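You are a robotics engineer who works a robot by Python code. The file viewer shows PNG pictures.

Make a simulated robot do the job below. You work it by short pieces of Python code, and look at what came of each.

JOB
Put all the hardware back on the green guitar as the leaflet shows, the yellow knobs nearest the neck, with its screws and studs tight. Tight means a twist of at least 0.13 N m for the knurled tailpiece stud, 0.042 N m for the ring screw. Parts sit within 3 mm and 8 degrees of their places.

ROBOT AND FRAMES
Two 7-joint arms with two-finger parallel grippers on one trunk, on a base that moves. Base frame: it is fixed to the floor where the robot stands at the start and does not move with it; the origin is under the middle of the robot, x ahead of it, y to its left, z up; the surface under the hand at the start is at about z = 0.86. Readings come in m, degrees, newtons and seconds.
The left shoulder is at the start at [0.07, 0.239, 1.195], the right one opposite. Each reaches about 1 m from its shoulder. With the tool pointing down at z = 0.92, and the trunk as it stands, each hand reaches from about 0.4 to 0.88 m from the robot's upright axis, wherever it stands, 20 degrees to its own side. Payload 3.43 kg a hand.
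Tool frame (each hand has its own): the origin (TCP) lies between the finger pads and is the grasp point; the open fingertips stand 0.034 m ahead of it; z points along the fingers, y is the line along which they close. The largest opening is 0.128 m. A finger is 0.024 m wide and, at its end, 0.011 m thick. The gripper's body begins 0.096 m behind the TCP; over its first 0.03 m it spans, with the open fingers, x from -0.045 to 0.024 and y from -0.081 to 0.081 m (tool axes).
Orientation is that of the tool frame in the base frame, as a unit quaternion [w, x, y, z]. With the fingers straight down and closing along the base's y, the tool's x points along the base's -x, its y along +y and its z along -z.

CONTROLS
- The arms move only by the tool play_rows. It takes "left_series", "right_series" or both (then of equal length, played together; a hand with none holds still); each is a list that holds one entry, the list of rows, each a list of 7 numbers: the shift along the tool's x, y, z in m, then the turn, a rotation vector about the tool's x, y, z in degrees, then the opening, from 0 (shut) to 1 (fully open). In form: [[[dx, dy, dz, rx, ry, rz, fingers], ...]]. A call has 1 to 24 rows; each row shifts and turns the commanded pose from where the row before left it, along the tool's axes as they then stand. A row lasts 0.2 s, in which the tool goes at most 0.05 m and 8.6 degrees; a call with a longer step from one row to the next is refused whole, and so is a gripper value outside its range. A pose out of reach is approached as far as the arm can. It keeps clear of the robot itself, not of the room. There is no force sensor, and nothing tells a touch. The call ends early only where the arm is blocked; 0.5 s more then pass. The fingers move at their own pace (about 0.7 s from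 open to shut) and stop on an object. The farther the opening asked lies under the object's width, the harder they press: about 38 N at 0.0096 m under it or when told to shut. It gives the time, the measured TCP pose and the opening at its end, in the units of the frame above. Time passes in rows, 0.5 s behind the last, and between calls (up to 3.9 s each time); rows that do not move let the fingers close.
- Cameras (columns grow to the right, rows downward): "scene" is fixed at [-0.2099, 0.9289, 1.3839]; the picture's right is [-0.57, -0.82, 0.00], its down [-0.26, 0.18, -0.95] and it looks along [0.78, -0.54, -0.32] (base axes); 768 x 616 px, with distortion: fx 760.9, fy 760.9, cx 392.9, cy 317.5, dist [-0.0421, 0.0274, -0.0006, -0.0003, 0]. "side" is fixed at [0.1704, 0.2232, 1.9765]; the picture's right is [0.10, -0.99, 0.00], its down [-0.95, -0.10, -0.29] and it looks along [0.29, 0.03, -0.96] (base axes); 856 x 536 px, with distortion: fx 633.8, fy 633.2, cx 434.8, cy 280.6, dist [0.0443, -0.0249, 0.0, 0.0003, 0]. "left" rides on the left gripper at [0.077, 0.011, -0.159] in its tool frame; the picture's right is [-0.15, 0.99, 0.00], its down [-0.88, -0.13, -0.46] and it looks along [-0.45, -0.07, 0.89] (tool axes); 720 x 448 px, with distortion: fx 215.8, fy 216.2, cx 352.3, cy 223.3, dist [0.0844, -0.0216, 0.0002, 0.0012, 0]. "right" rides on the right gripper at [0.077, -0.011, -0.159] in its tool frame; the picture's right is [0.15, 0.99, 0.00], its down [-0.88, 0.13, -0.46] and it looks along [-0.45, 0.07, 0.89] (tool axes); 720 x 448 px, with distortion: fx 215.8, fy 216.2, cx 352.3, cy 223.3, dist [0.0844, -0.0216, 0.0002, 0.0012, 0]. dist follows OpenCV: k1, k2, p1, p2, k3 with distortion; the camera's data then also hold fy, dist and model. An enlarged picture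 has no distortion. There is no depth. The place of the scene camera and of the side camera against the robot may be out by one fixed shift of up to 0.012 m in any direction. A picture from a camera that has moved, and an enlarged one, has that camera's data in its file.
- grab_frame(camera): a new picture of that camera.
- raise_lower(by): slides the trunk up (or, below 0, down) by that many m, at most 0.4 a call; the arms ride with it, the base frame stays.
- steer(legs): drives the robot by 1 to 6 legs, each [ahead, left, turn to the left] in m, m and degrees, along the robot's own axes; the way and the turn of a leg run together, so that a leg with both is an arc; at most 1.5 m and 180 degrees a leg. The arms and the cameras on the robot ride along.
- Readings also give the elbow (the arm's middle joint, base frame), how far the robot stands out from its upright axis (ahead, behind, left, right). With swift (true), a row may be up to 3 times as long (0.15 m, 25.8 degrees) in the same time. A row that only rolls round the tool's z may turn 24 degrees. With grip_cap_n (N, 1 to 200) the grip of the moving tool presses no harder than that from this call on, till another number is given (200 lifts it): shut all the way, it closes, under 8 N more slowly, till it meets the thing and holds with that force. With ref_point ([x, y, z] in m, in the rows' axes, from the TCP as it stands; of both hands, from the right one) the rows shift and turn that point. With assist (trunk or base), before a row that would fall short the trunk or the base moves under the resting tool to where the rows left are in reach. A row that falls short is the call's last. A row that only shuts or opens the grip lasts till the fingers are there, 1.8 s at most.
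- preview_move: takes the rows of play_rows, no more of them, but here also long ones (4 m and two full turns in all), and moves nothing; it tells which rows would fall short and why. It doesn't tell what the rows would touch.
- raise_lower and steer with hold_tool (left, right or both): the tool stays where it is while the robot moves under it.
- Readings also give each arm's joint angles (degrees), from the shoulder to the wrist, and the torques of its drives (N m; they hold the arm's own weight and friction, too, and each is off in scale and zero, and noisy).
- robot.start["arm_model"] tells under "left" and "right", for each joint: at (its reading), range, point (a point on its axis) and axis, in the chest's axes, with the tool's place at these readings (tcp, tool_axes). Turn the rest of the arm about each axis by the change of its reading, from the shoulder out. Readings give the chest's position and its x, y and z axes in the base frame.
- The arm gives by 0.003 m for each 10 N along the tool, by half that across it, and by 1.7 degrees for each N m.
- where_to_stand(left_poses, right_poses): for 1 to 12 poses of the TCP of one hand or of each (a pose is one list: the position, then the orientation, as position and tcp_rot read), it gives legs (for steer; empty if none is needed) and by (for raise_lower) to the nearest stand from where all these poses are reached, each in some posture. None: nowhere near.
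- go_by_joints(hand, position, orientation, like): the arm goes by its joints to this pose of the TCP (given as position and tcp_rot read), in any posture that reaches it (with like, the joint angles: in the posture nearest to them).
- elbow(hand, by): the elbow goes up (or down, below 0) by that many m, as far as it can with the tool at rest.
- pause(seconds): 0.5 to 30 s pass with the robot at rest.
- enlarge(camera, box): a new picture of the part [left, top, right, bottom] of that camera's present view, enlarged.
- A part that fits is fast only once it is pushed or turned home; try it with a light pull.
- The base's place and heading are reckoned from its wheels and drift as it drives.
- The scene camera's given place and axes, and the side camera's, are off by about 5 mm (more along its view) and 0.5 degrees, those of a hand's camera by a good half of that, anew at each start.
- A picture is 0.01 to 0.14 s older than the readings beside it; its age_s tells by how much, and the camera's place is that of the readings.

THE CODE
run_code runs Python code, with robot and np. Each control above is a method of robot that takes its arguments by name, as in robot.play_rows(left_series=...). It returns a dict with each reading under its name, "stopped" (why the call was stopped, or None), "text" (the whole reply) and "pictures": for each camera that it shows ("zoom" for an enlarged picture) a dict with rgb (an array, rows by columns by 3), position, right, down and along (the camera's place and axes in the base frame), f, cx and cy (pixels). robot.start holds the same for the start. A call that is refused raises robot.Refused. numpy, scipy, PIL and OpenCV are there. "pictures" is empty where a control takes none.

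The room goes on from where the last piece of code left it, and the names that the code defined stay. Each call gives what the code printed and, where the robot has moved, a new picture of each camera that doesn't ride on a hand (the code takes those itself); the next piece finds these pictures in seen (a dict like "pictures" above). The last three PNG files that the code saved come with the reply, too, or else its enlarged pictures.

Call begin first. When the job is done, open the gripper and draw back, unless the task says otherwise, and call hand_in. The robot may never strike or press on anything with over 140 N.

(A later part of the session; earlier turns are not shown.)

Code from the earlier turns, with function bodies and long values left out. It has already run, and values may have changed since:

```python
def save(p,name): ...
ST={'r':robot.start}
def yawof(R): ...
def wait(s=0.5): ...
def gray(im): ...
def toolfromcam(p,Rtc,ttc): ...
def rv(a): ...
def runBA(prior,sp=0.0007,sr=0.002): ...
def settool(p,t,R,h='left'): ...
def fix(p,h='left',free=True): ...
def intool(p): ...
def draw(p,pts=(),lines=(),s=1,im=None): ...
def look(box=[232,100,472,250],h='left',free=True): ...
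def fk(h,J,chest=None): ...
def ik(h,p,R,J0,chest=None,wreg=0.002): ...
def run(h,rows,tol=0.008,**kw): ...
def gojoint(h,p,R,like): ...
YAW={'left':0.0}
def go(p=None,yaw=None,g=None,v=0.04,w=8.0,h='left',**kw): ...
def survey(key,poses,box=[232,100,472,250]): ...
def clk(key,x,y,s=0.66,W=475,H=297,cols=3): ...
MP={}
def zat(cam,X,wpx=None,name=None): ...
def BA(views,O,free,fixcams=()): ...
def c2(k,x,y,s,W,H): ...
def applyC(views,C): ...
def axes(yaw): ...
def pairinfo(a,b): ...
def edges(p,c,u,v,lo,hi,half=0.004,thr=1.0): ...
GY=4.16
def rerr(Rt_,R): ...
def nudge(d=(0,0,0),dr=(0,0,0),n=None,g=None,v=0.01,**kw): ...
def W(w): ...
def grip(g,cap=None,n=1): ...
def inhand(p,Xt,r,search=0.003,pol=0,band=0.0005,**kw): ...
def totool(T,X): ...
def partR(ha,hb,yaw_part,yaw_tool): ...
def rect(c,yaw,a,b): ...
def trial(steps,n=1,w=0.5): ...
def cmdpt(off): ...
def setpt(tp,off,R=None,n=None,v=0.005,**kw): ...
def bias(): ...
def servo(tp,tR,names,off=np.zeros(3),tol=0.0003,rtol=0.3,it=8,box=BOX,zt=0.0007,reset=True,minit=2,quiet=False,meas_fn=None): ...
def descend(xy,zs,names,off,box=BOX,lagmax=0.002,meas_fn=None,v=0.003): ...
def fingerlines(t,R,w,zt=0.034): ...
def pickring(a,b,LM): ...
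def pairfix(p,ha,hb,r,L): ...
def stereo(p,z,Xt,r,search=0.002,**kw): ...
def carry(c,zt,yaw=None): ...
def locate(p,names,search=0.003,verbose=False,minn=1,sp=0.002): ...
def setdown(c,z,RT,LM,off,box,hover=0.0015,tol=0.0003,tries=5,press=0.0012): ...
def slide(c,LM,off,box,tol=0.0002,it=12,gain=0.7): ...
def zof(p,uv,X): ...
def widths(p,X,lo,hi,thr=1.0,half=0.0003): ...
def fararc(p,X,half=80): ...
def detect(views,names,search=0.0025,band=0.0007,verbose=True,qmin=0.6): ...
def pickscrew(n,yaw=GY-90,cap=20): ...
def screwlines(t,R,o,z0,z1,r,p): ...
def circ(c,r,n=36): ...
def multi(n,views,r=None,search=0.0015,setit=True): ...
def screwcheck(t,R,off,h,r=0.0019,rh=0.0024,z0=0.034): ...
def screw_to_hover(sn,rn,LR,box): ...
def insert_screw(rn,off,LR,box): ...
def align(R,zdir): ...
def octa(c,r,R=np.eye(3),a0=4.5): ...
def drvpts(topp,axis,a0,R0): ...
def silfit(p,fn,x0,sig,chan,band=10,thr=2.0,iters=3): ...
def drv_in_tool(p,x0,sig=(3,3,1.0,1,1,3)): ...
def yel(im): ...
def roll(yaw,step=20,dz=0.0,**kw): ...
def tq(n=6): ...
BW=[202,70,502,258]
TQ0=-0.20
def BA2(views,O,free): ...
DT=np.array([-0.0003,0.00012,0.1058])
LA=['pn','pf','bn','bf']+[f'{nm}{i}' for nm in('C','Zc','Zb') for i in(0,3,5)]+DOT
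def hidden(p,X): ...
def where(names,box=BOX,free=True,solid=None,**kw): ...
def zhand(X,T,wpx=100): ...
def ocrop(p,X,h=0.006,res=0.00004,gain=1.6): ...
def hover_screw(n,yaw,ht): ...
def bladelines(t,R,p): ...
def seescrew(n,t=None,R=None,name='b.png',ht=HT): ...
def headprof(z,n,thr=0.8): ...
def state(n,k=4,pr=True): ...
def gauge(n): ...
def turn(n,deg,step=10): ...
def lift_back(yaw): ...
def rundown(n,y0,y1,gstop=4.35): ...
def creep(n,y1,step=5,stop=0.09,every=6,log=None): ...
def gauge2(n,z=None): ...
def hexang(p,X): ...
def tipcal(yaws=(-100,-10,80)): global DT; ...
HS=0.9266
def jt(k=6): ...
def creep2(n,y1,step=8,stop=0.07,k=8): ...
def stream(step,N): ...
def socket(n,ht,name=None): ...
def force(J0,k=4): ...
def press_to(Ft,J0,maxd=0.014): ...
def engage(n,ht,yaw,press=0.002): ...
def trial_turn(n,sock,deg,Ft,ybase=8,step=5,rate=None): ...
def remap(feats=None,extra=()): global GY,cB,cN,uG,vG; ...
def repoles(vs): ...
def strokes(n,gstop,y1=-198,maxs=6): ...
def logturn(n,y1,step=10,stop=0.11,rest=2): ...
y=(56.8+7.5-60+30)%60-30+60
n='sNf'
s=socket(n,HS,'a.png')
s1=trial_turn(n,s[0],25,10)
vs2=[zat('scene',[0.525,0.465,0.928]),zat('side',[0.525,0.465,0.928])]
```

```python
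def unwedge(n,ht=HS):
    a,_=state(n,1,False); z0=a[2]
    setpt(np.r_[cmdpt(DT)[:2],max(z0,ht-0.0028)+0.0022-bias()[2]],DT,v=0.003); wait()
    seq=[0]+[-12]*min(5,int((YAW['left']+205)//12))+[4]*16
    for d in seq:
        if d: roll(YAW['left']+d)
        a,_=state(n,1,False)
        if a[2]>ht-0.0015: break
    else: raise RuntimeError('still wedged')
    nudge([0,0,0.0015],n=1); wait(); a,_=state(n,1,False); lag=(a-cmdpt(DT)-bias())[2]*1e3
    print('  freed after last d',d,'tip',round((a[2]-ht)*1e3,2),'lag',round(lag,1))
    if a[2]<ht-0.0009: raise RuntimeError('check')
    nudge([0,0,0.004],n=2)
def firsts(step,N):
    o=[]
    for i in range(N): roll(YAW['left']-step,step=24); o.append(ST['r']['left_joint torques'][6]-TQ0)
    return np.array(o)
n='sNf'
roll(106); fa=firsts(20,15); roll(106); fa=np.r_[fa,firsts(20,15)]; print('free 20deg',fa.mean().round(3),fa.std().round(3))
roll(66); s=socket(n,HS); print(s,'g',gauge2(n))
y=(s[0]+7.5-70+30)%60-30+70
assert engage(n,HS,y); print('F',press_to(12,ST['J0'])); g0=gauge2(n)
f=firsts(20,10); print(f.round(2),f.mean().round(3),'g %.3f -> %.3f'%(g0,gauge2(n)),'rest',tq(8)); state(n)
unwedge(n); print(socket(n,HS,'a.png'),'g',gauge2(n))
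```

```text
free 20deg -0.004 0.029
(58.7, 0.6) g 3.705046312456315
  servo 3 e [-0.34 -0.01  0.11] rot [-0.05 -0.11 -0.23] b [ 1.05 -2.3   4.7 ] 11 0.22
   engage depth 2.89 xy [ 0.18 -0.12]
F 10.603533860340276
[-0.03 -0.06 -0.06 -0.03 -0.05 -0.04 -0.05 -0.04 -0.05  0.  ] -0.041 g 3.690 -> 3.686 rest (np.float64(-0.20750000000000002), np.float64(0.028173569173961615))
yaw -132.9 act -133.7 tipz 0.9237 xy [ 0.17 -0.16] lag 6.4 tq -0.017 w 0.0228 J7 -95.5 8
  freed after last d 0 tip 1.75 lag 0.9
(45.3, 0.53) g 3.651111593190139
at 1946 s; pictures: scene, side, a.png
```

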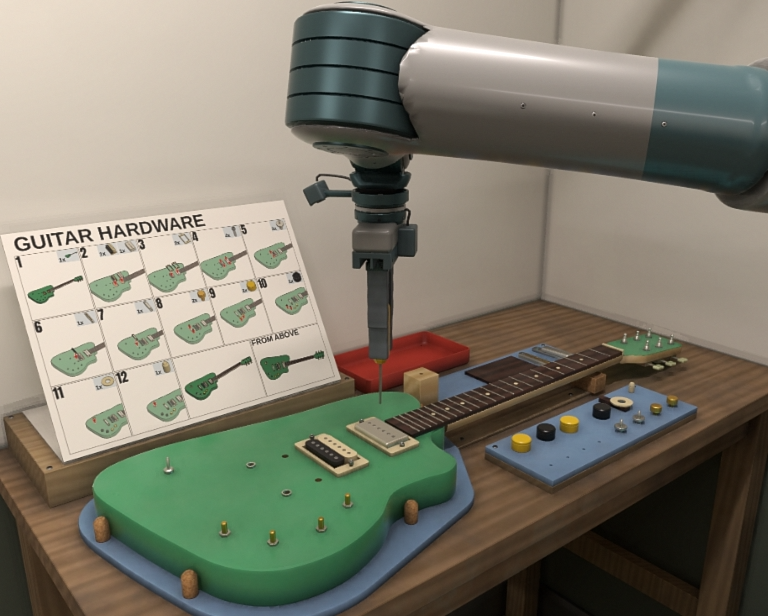

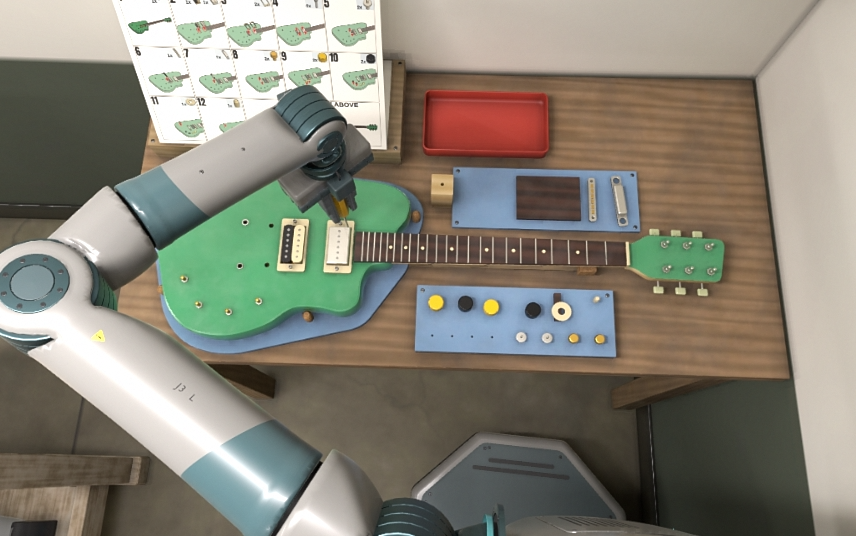

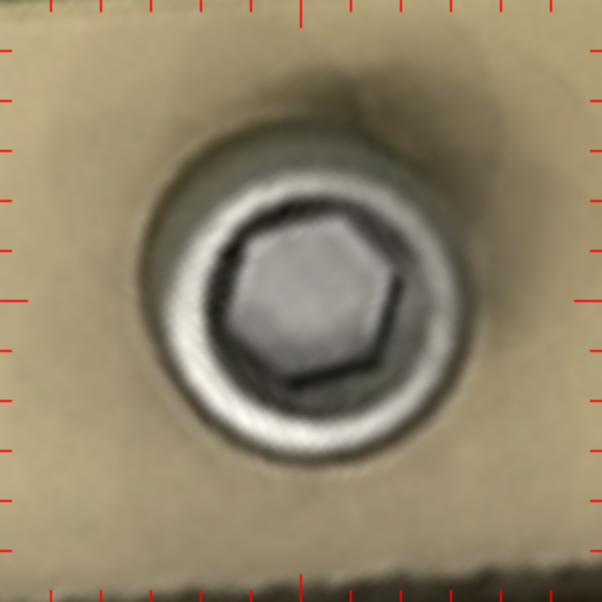

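```python
def tstroke(n,sock,F,step=20,y1=-200,stop=0.10):
    y=(sock+7.5-88+30)%60-30+88
    assert engage(n,HS,y); Fm=press_to(F,ST['J0']); g0=gauge2(n); f=[]
    while YAW['left']-step>=y1:
        f+=list(firsts(step,1))
        if len(f)>=4 and np.mean(f[-4:])<-stop or ST['r']['left_gripper_width']>0.0233: print('STOP'); break
    f=np.array(f); g1=gauge2(n); r=tq(8)[0]-TQ0; t,R=where(LA,BW,free=False); eff=(yawof(R)-7.5)%60
    print('F %.1f'%Fm,f.round(2),'mean %.3f rest %.3f g %.3f -> %.3f'%(f.mean(),r,g0,g1),'turned',len(f)*step)
    unwedge(n); roll(40); s=socket(n,HS,'a.png'); print('socket',sock,'->',s,'lag %.1f'%((s[0]-eff)%60),'g %.3f'%gauge2(n)); return s[0]
s=45.3
for k in range(2): s=tstroke('sNf',s,8)
```

```text
servo 3 e [-0.26  0.3  -0.07] rot [-0.16  0.15 -0.08] b [ 1.19 -3.45  4.62] 3 0.19
   engage depth 3.03 xy [-0.1  0. ]
F 8.4 [-0.06 -0.05 -0.04 -0.03 -0.02 -0.1   0.04 -0.05  0.01  0.   -0.03  0.01 -0.02  0.   -0.06] mean -0.027 rest -0.033 g 3.687 -> 3.683 turned 300
  freed after last d 0 tip 1.71 lag 0.8
socket 45.3 -> (45.9, 0.59) lag 0.3 g 3.695
  servo 3 e [0.05 0.01 0.21] rot [-0.09  0.09  0.03] b [ 0.89 -2.62  4.35] 3 0.39
   engage depth 3.28 xy [0.08 0.05]
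F 7.0 [-0.07 -0.07  0.   -0.04 -0.07  0.01 -0.03 -0.04 -0.03  0.   -0.04  0.01 -0.09  0.06  0.02] mean -0.025 rest -0.023 g 3.685 -> 3.687 turned 300
  freed after last d 0 tip 0.73 lag -0.2
socket 45.9 -> (48.0, 0.59) lag 2.1 g 3.695
at 2037 s; pictures: scene, side, a.png
```

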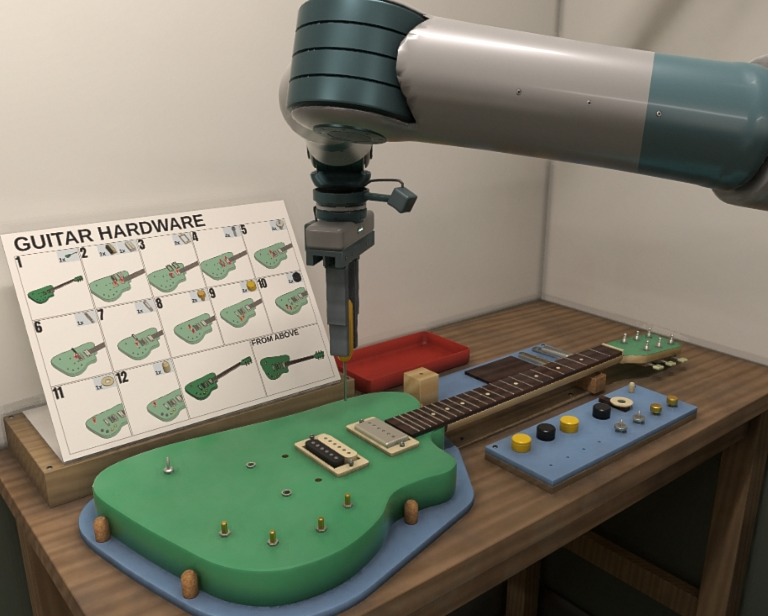

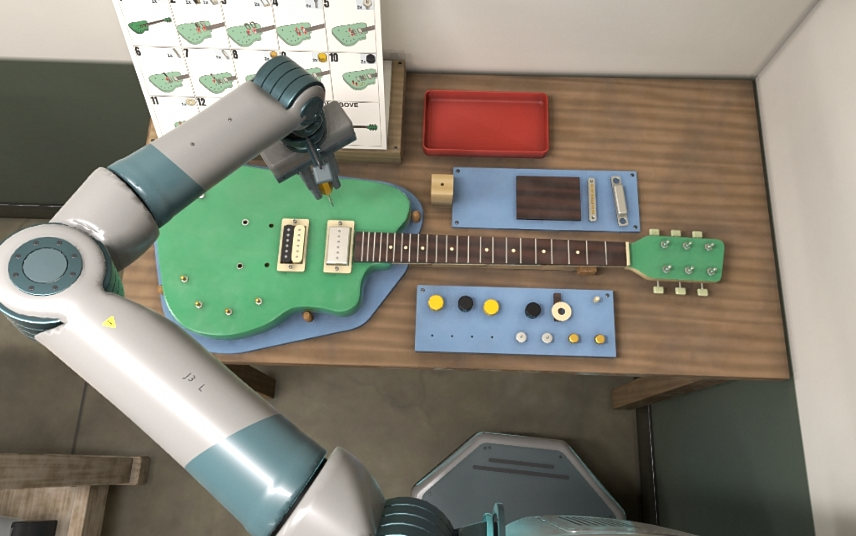

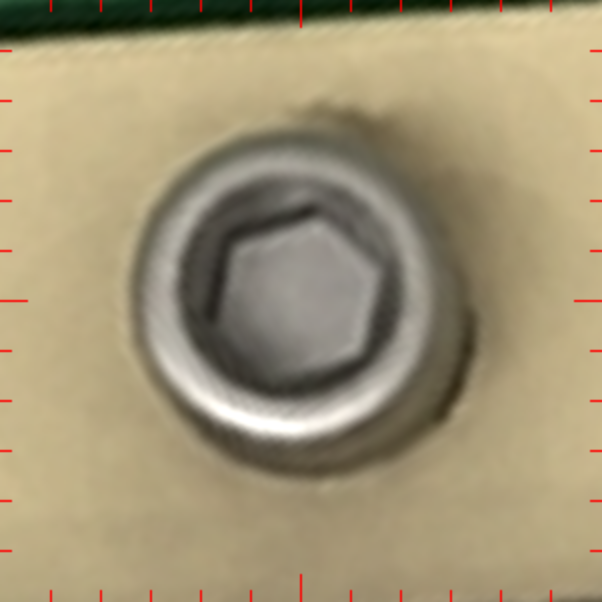

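```python
def nip(n,sock,F,deg=24,step=6,ybase=10,pr=True):
    y=(sock+7.5-ybase+30)%60-30+ybase
    assert engage(n,HS,y); Fm=press_to(F,ST['J0'],maxd=0.016); y=YAW['left']; f=[]
    for i in range(int(round(deg/step))):
        roll(YAW['left']-step); f.append(ST['r']['left_joint torques'][6]-TQ0)
    r=[wait()['left_joint torques'][6]-TQ0 for i in range(8)]
    t,R=where(LA,BW,free=False); eff=(yawof(R)-7.5)%60; g1=gauge2(n); dep=(HS-(t+R@DT)[2])*1e3
    z0=(t+R@DT)[2]; setpt(np.r_[cmdpt(DT)[:2],z0+0.002-bias()[2]],DT,v=0.004); wait()
    for k in range(10):
        a,_=state(n,1,False)
        if a[2]>z0+0.0009: break
        roll(YAW['left']+4)
    else: raise RuntimeError('wedged')
    nudge([0,0,0.0015],n=1); wait(); a,_=state(n,1,False)
    if a[2]<HS-0.0009: raise RuntimeError('check')
    nudge([0,0,0.004],n=2); s=socket(n,HS,'a.png')
    print('%s F %.1f first'%(n,Fm),np.round(f,2),'rest %.3f %.3f'%(np.mean(r[:3]),np.mean(r[3:])),'depth %.2f g %.3f'%(dep,g1),'back',4*k,'| socket',sock,'->',s,'moved %.1f lag %.1f'%((sock-s[0]+20)%60-20,(s[0]-eff+10)%60-10),'w',ST['r']['left_gripper_width'])
    NIP.append((n,Fm,f,r,sock,s[0])); return s[0]
NIP=[]
s=48.0
for F_ in(8,15,15,15): s=nip('sNf',s,F_)
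```

```text
servo 3 e [ 0.3  -0.13  0.54] rot [-0.14  0.02  0.23] b [-0.01 -2.85  3.51] 14 0.71
   engage depth 3.13 xy [-0.1   0.08]
sNf F 6.9 first [ 0.06 -0.09 -0.06 -0.02] rest -0.040 0.012 depth 3.19 g 3.680 back 0 | socket 48.0 -> (33.9, 0.57) moved 14.1 lag 10.0 w 0.0228
  servo 4 e [ 0.76  0.04 -0.21] rot [-0.08 -0.26  0.05] b [-0.46 -2.84  4.96] 14 0.58
   engage depth 3.16 xy [-0.04  0.1 ]
t: 2093.9
left_position: [0.5703, 0.4284, 1.0295]
left_tcp_rot: [-0.002, 0.162, 0.987, 0.002]
left_gripper_width: 0.0228
left_joint angles: [106.4, 61.4, -120.6, 102.5, 94.2, -72.8, 19.7]
left_joint torques: [8.38, -5.08, 4.16, 0.32, 0.32, 0.73, -0.19]
left_elbow: [0.2917, 0.602, 1.3662]
right_position: [0.5876, -0.0252, 1.6531]
right_tcp_rot: [0.297, 0.001, 0.955, -0.001]
right_gripper_width: 0.1278
right_joint angles: [143.7, 9.3, -88.7, 62.7, -75.1, 102.4, -124.8]
right_joint torques: [16.56, 2.76, 4.09, -4.03, -0.39, -0.17, -0.25]
right_elbow: [0.3247, -0.2766, 1.6582]
left joints allow a turn about the tool's z of: [190.0, -150.0]
trunk travel left (down, up): [-0.794, 0.146]
robot x, y, heading: [0.0019, 0.0017, 0.2]
stands out: [0.626, 0.299, 0.686, 0.349]
chest position: [0.0033, 0.0018, 1.3149]
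chest axes: [[1.0, 0.0, -0.0021], [0.0, 1.0, -0.0007], [0.0021, 0.0007, 1.0]]
Traceback (most recent call last):
  File "code84", line 11, in press_to
    nudge([0,0,-d],v=0.002); tot+=d
    ~~~~~^^^^^^^^^^^^^^^^^^
  File "code26", line 23, in nudge
    return move('left',CMD['left'][0]+np.array(d),rv(np.radians(dr))@CMD['left'][1],g=g,n=n,v=v,**kw)
  File "code7", line 28, in move
    return run(h,mkrows(h,p,R,g,v,w,n),**kw)
  File "code15", line 13, in run
    print(r['text']); raise RuntimeError('stopped or short')
                      ^^^^^^^^^^^^^^^^^^^^^^^^^^^^^^^^^^^^^^
RuntimeError: stopped or short
at 2094 s; pictures: scene, side, a.png
```

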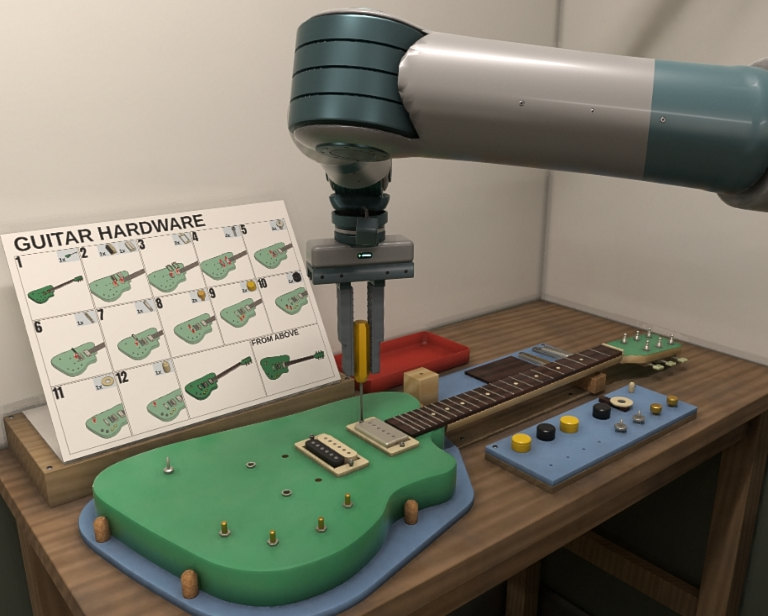

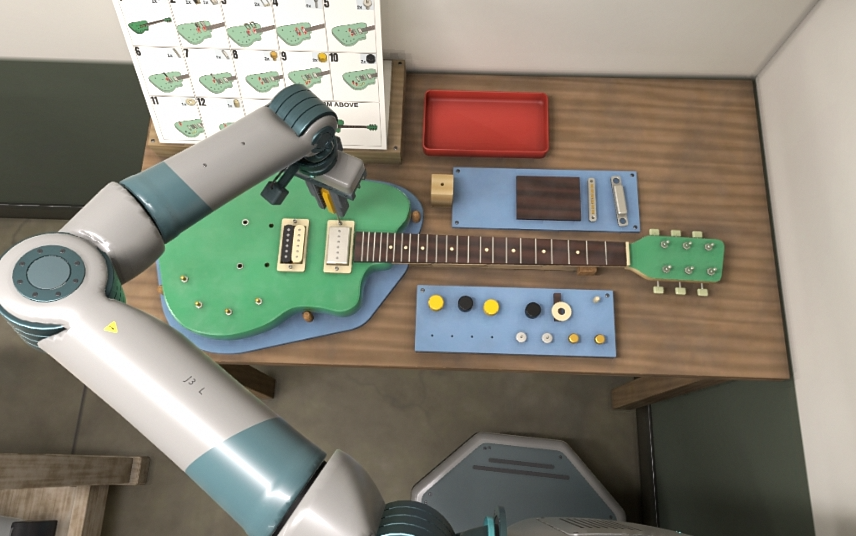

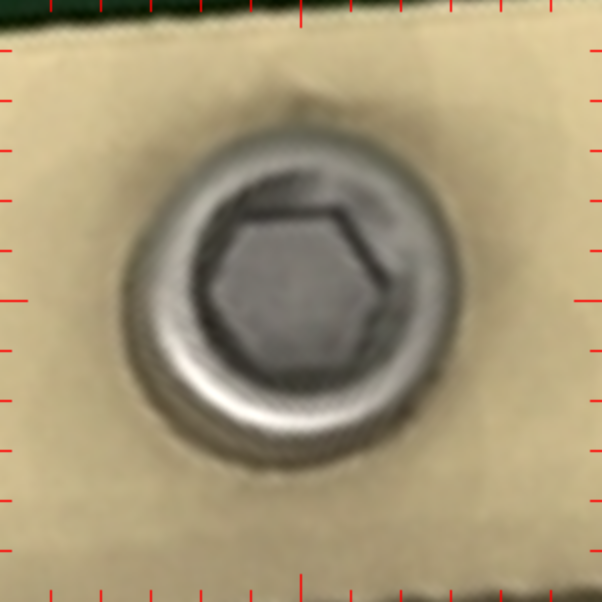

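```python
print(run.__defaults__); run.__defaults__=(0.022,)
n='sNf'; print('F',force(ST['J0'])); state(n); print('g',gauge2(n))
for step,N in((2,12),(4,10),(8,8)):
    f=firsts(step,N); r=[wait()['left_joint torques'][6]-TQ0 for i in range(6)]
    print(step,f.round(2),'mean %.3f'%f[2:].mean(),'then',np.round(r,2),'g %.3f'%gauge2(n))
state(n); print('F',force(ST['J0']))
save(seescrew(n,name=None),'b.png')
```

```text
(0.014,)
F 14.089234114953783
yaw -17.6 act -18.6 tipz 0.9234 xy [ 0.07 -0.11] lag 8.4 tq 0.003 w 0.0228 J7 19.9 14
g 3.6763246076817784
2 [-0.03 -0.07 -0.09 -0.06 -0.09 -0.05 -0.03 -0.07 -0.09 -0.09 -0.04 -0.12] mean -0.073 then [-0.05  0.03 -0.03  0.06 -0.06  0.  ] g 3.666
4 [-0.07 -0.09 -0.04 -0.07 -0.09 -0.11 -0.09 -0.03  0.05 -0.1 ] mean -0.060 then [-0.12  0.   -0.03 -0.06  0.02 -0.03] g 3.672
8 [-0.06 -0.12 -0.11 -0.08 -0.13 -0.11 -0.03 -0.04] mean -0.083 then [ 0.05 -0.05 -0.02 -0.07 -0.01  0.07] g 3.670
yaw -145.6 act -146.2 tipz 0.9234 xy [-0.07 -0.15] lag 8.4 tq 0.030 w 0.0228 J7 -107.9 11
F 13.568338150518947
at 2133 s; pictures: scene, side, b.png
```

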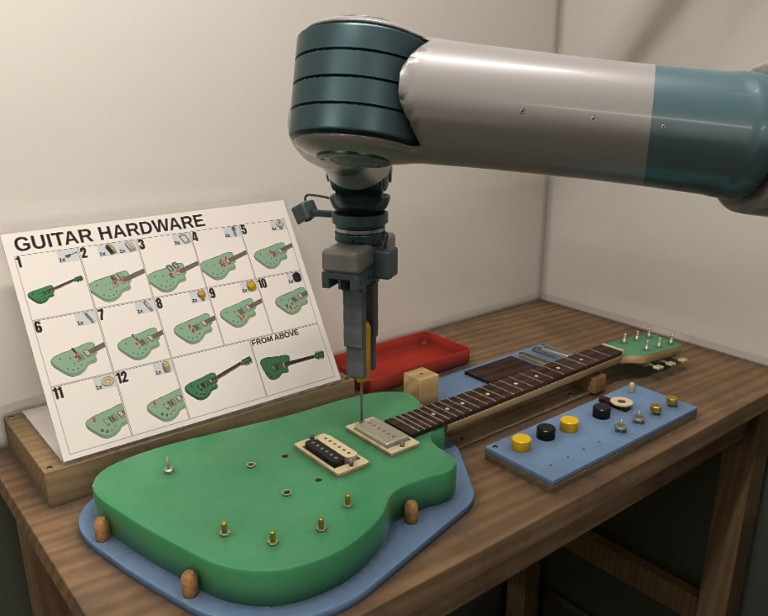

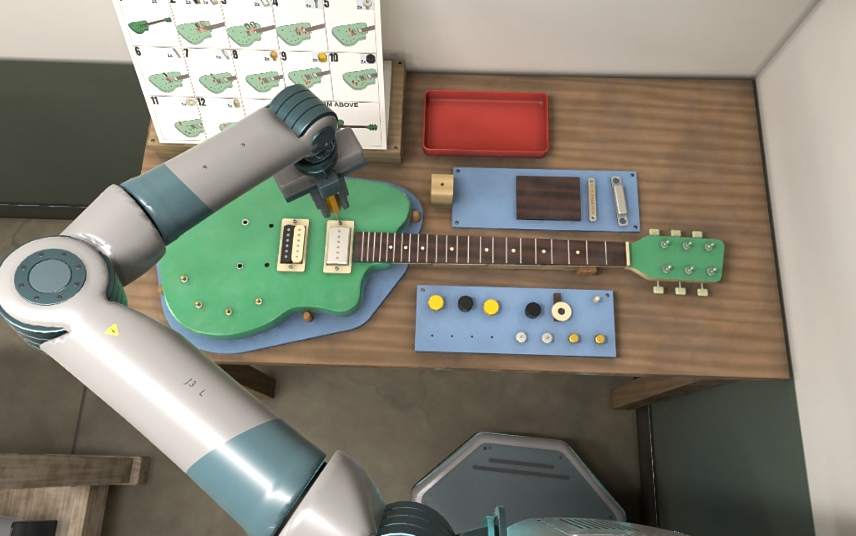

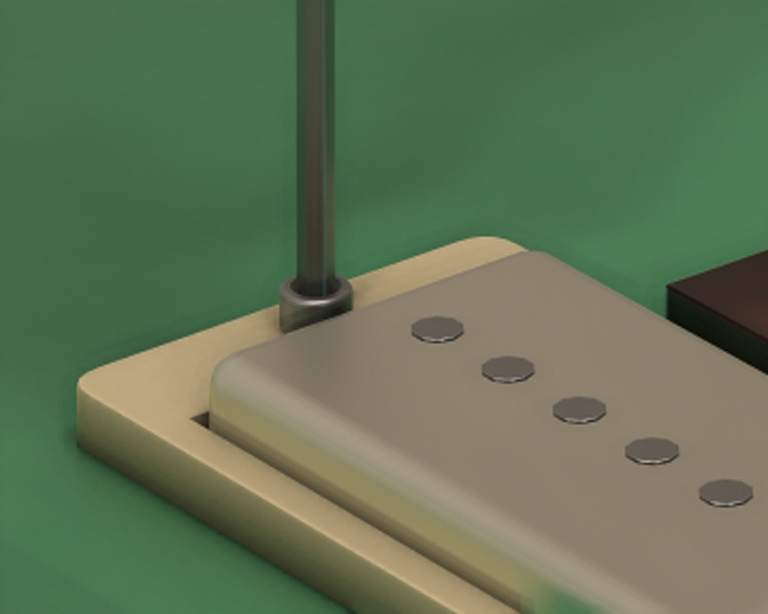

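```python
n='sNf'
unwedge(n); roll(20); s=socket(n,HS,'a.png'); print(s,'g %.3f'%gauge2(n)); s=s[0]
for F_ in(4,4,4): s=nip('sNf',s,F_,deg=24,step=3)
```

```text
freed after last d 0 tip 0.77 lag -0.1
(11.2, 0.57) g 3.680
  servo 4 e [-0.01  0.64  0.  ] rot [ 0.09  0.15 -0.22] b [ 0.29 -3.29  4.55] 15 0.73
   engage depth 3.20 xy [ 0.02 -0.17]
sNf F 2.5 first [ 0.03 -0.04 -0.01 -0.08  0.   -0.08 -0.03 -0.02] rest -0.007 0.002 depth 3.25 g 3.677 back 24 | socket 11.2 -> (20.9, 0.58) moved -9.7 lag 33.5 w 0.0228
  servo 1 e [-0.34  0.18 -0.1 ] rot [-0.07  0.   -0.38] b [ 0.34 -3.38  4.57] 15 0.74
  servo 3 e [ 0.09  0.32 -0.48] rot [0.04 0.03 0.13] b [ 0.16 -3.78  5.14] 15 0.7
   engage depth 3.19 xy [ 0.14 -0.16]
sNf F 2.9 first [-0.08 -0.07 -0.07  0.01 -0.02 -0.06  0.01 -0.01] rest -0.010 0.026 depth 3.23 g 3.679 back 12 | socket 20.9 -> (22.1, 0.57) moved -1.2 lag 25.1 w 0.0228
  servo 4 e [ 0.13  0.21 -0.24] rot [-0.37 -0.09 -0.22] b [ 0.34 -3.22  4.84] 15 0.66
   engage depth 3.24 xy [0.04 0.09]
sNf F 3.5 first [-0.04  0.02  0.04 -0.11  0.01 -0.01  0.03 -0.04] rest -0.037 0.010 depth 3.21 g 3.681 back 12 | socket 22.1 -> (24.6, 0.58) moved -2.5 lag 26.3 w 0.0228
at 2246 s; pictures: scene, side, a.png
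```

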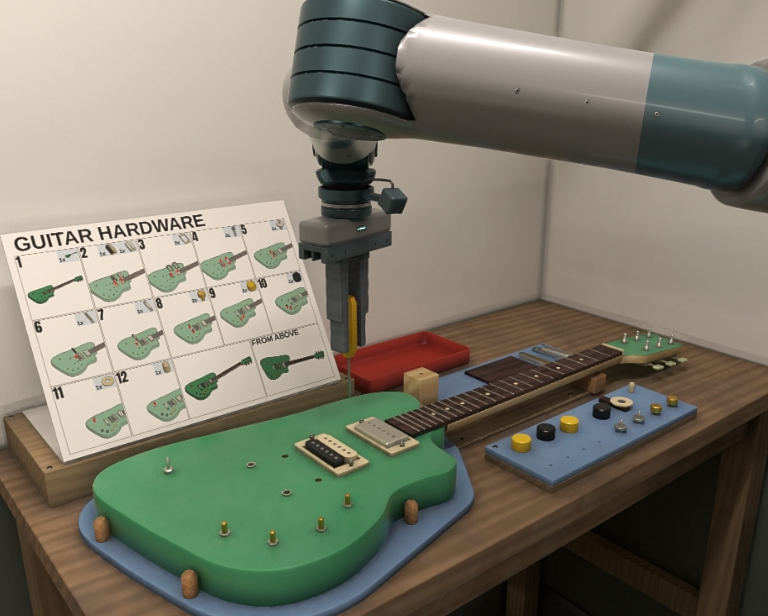

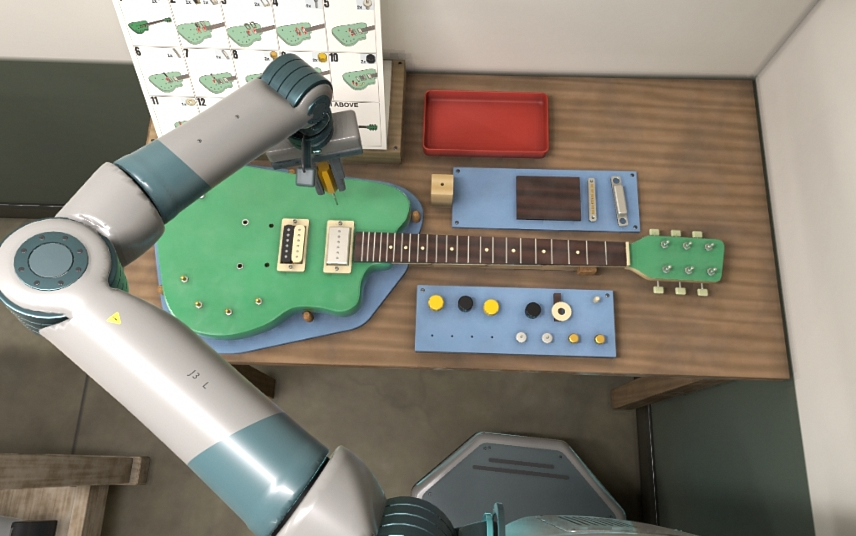

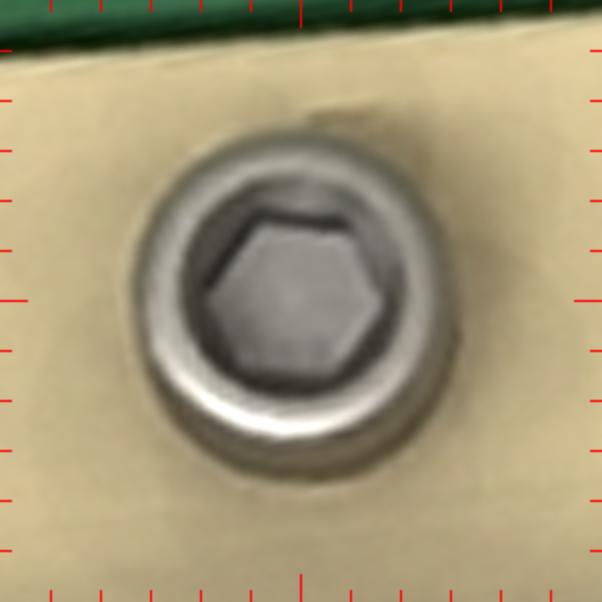

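```python
def sockread(n,ht=HS):
    T=where(LA,BW); X=np.r_[MP[n]['X'][:2],ht-0.0008]; q=zhand(X,T); return hexang(q,X)
for k in range(4):
    print(ST['r']['t'],sockread('sNf'),sockread('sNn')); wait(20)
roll(60); wait(); print(sockread('sNf'),sockread('sNn'))
roll(-60); wait(); print(sockread('sNf'))
print(socket('sNn',HS,'a.png'), gauge2('sNn'))
```

```text
2245.8 (24.7, 0.58) (8.2, 0.54)
2265.8 (25.1, 0.59) (8.2, 0.53)
2285.8 (24.9, 0.55) (8.2, 0.51)
2305.8 (24.9, 0.57) (8.1, 0.52)
(24.1, 0.5) (9.5, 0.6)
(24.0, 0.54)
(8.1, 0.56) 3.5987955504982745
at 2333 s; pictures: scene, side, a.png
```

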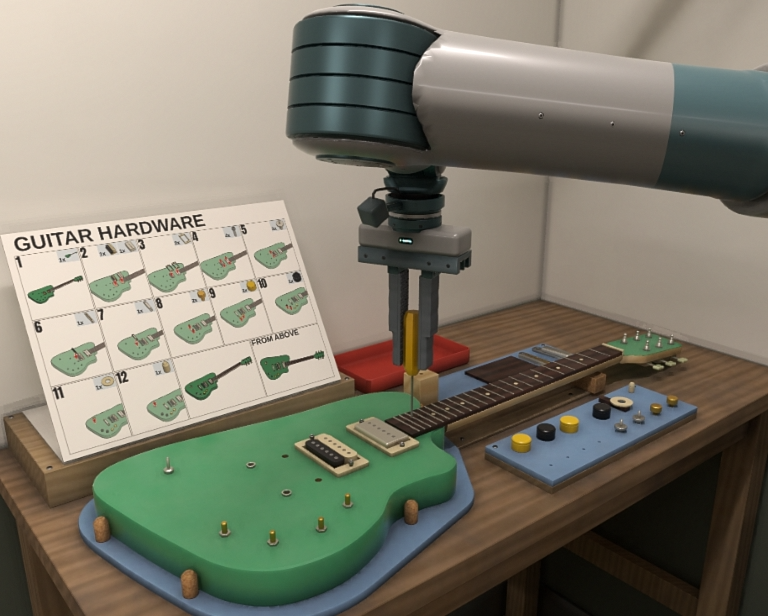

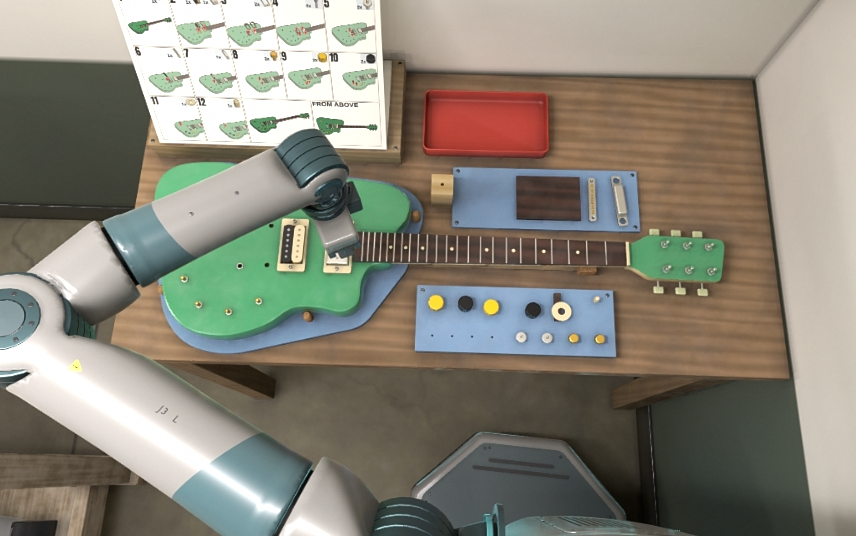

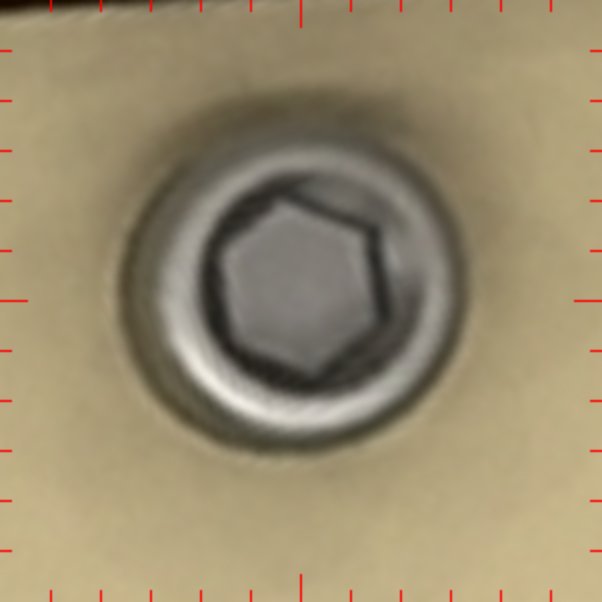

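```python
def unwedge(n,ht=HS):
    a,_=state(n,1,False); z0=a[2]
    setpt(np.r_[cmdpt(DT)[:2],z0+0.0022-bias()[2]],DT,v=0.005); wait()
    k=0
    while True:
        a,_=state(n,1,False)
        if a[2]>z0+0.0011: break
        if k>=12 or YAW['left']<-204: raise RuntimeError('still wedged')
        roll(YAW['left']-7); k+=1
    nudge([0,0,0.0015],n=1); wait(); a,_=state(n,1,False)
    if a[2]<z0+0.0020: raise RuntimeError('check')
    nudge([0,0,0.004],n=2); return k*7
def final(n,sock,F=19,deg=126,step=6,ybase=40,stop=0.135):
    y=(sock+7.5-ybase+30)%60-30+ybase
    assert engage(n,HS,y); Fm=press_to(F,ST['J0'],maxd=0.016); f=[]
    for i in range(int(round(deg/step))):
        roll(YAW['left']-step); f.append(ST['r']['left_joint torques'][6]-TQ0)
        if len(f)>=4 and np.mean(f[-4:])<-stop or ST['r']['left_gripper_width']>0.0233: print('STOP'); break
    t,R=where(LA,BW,free=False); g1=gauge2(n); dep=(HS-(t+R@DT)[2])*1e3; lag=(t+R@DT-cmdpt(DT)-bias())[2]*1e3
    k=unwedge(n); roll(20); s=socket(n,HS,'a.png')
    print('%s F %.1f lag %.1f first'%(n,Fm,lag),np.round(f,2),'mean %.3f'%np.mean(f),'depth %.2f g %.3f %.3f'%(dep,g1,gauge2(n)),'extra',k,'| socket',sock,'->',s,'moved %.1f'%((sock-s[0]+10)%60-10),'w',ST['r']['left_gripper_width'])
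    NIP.append((n,Fm,f,None,sock,s[0])); return s[0]
SK={'sNn':8.1,'sNf':24.5}
SK['sNn']=final('sNn',SK['sNn'])
```

```text
servo 3 e [-0.34 -0.01 -0.28] rot [ 0.16  0.2  -0.03] b [ 0.67 -2.74  4.98] 12 0.21
   engage depth 3.28 xy [0.11 0.11]
sNn F 17.9 lag 10.4 first [-0.06 -0.16 -0.12 -0.12 -0.01 -0.09 -0.02 -0.16 -0.09 -0.08 -0.11 -0.07 -0.09 -0.11 -0.1  -0.14 -0.07 -0.11 -0.06 -0.11 -0.09] mean -0.094 depth 3.42 g 3.608 3.583 extra 14 | socket 8.1 -> (38.4, 0.6) moved 29.7 w 0.0228
at 2382 s; pictures: scene, side, a.png
```

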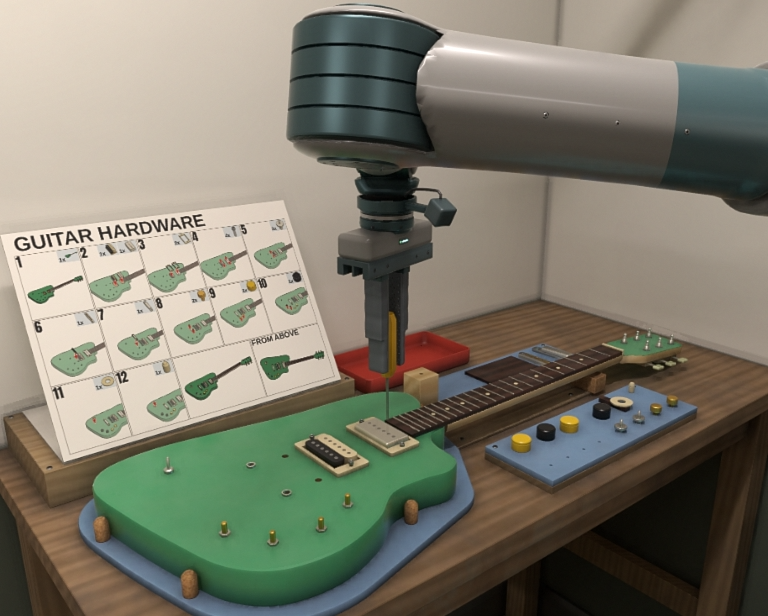

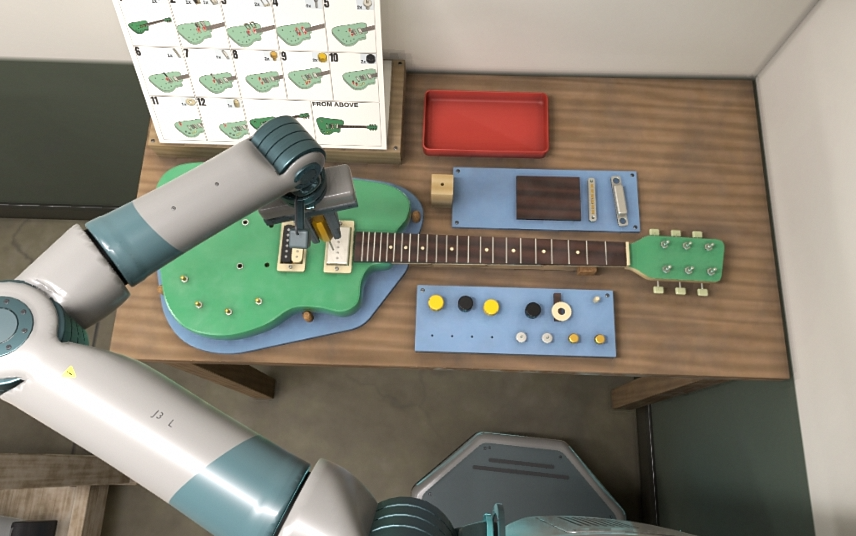

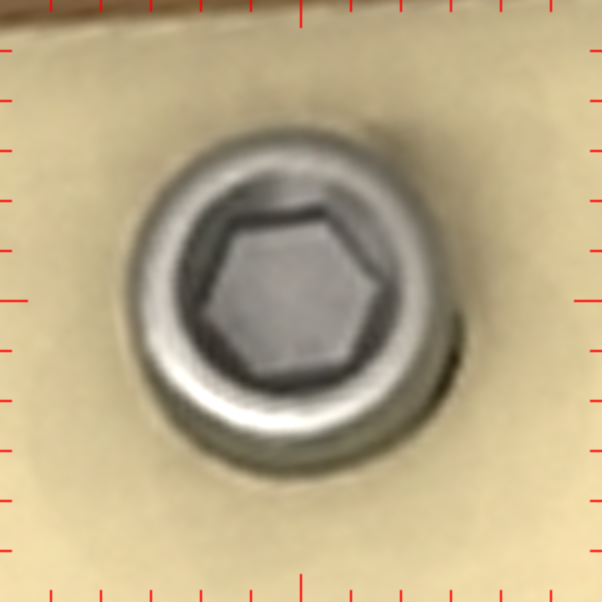

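```python
s=socket('sNf',HS); print(s)
SK['sNf']=final('sNf',s[0])
```

```text
(24.6, 0.56)
  servo 4 e [-0.06  0.51  0.6 ] rot [-0.05  0.17  0.05] b [ 0.47 -3.7   4.21] 15 0.7
   engage depth 3.22 xy [ 0.12 -0.15]
sNf F 18.0 lag 10.5 first [-0.04 -0.09 -0.14 -0.1  -0.03 -0.04 -0.07 -0.09 -0.04 -0.07 -0.09 -0.11 -0.13 -0.13 -0.05 -0.04 -0.13 -0.05 -0.09 -0.08 -0.09] mean -0.081 depth 3.60 g 3.676 3.621 extra 0 | socket 24.6 -> (11.9, 0.56) moved 12.7 w 0.0228
at 2433 s; pictures: scene, side, a.png
```

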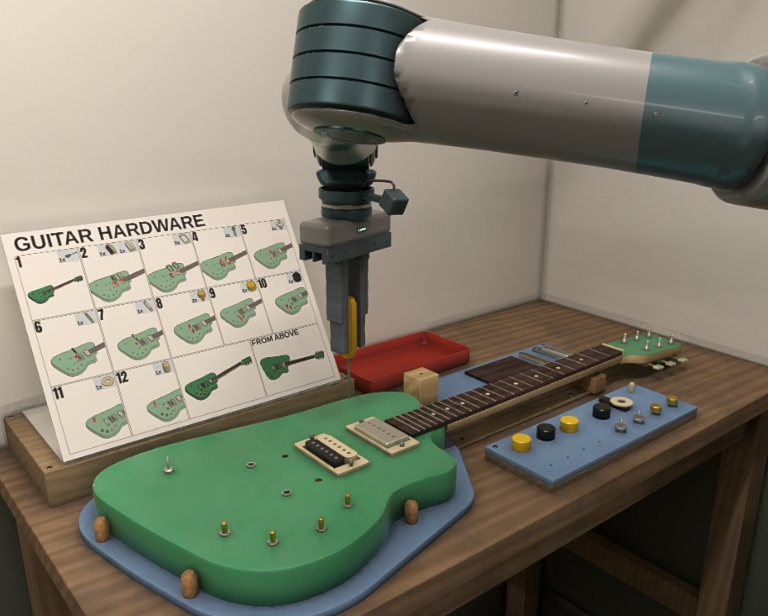

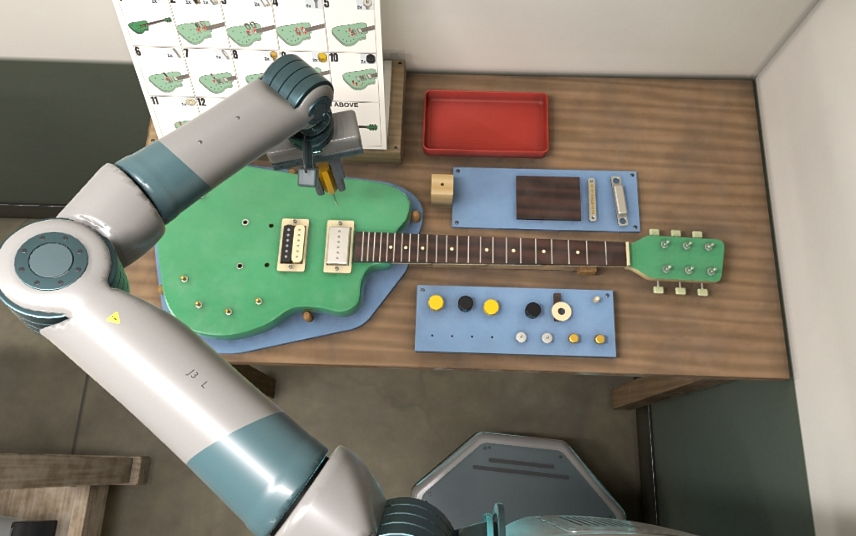

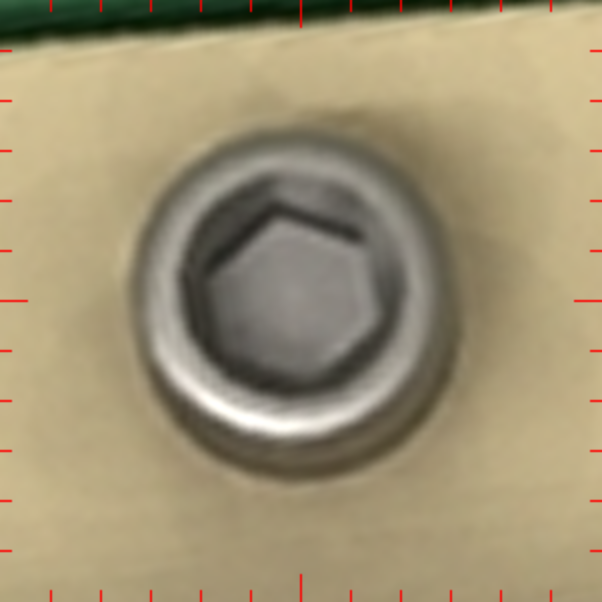

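```python
SK['sNf']=final('sNf',SK['sNf'],deg=36,step=4)
```

```text
servo 4 e [ 0.37 -0.65  0.35] rot [ 0.03 -0.05 -0.1 ] b [-0.01 -3.18  4.63] 15 0.81
   engage depth 3.35 xy [0.12 0.08]
sNf F 19.2 lag 10.4 first [-0.08 -0.05 -0.11 -0.03 -0.12 -0.07 -0.09 -0.1  -0.16] mean -0.090 depth 3.49 g 3.686 3.623 extra 14 | socket 11.9 -> (11.9, 0.55) moved 0.0 w 0.0228
at 2475 s; pictures: scene, side, a.png
```

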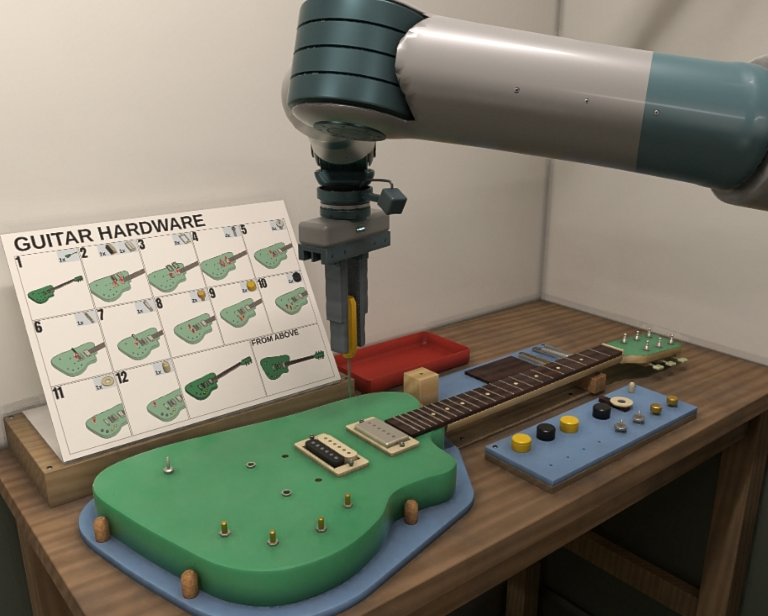

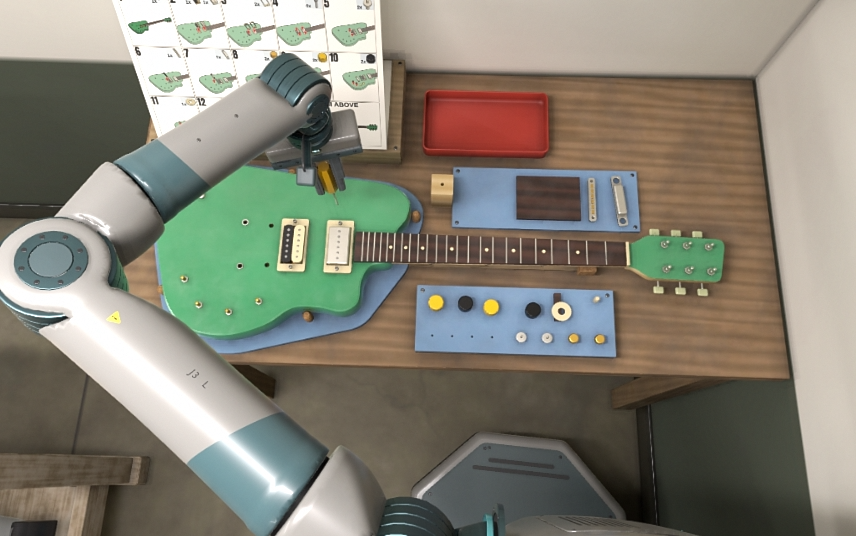

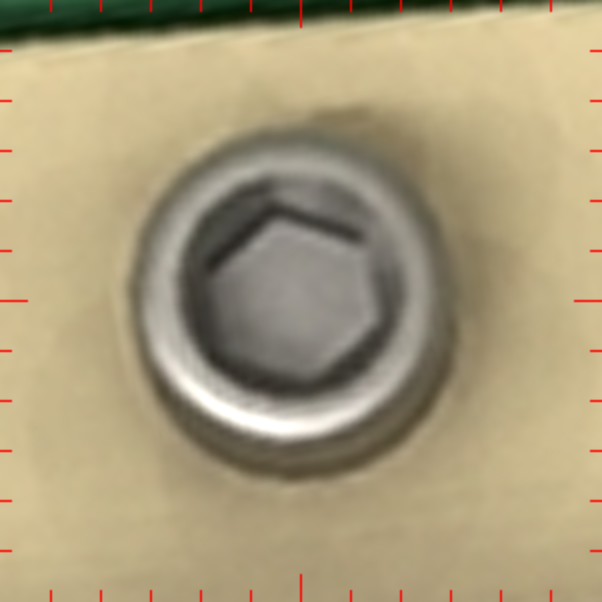

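```python
def tighten(n,first=126):
    s=socket(n,HS)[0]; print(n,'socket',s)
    for k in range(5):
        s2=final(n,s,deg=first if k==0 else 36,step=6 if (k==0 and first>36) else 4); mv=(s-s2+10)%60-10; s=s2
        if (k>0 or first<=36) and abs(mv)<2.5: break
    SK[n]=s
tighten('sNn',36)
```

```text
sNn socket 38.6
  servo 1 e [ 0.18  0.18 -0.46] rot [-0.01 -0.01  0.02] b [ 0.16 -2.98  5.33] 5 0.09
  servo 2 e [ 0.33 -0.01 -0.34] rot [-0.01 -0.01  0.04] b [-0.07 -2.88  5.44] 5 0.06
   engage depth 3.50 xy [0.23 0.04]
sNn F 18.2 lag 10.6 first [-0.02 -0.07 -0.12 -0.12 -0.07 -0.13 -0.1  -0.02 -0.09] mean -0.082 depth 3.66 g 3.614 3.583 extra 21 | socket 38.6 -> (30.8, 0.56) moved 7.8 w 0.0228
  servo 3 e [ 0.12 -0.26 -0.48] rot [-0.07  0.29  0.04] b [-0.89 -3.08  5.24] 6 0.14
   engage depth 3.53 xy [0.14 0.1 ]
sNn F 18.9 lag 11.4 first [-0.12 -0.12 -0.12  0.02 -0.12 -0.09  0.04 -0.09 -0.04] mean -0.071 depth 3.61 g 3.615 3.585 extra 14 | socket 30.8 -> (30.7, 0.59) moved 0.1 w 0.0228
at 2560 s; pictures: scene, side, a.png
```

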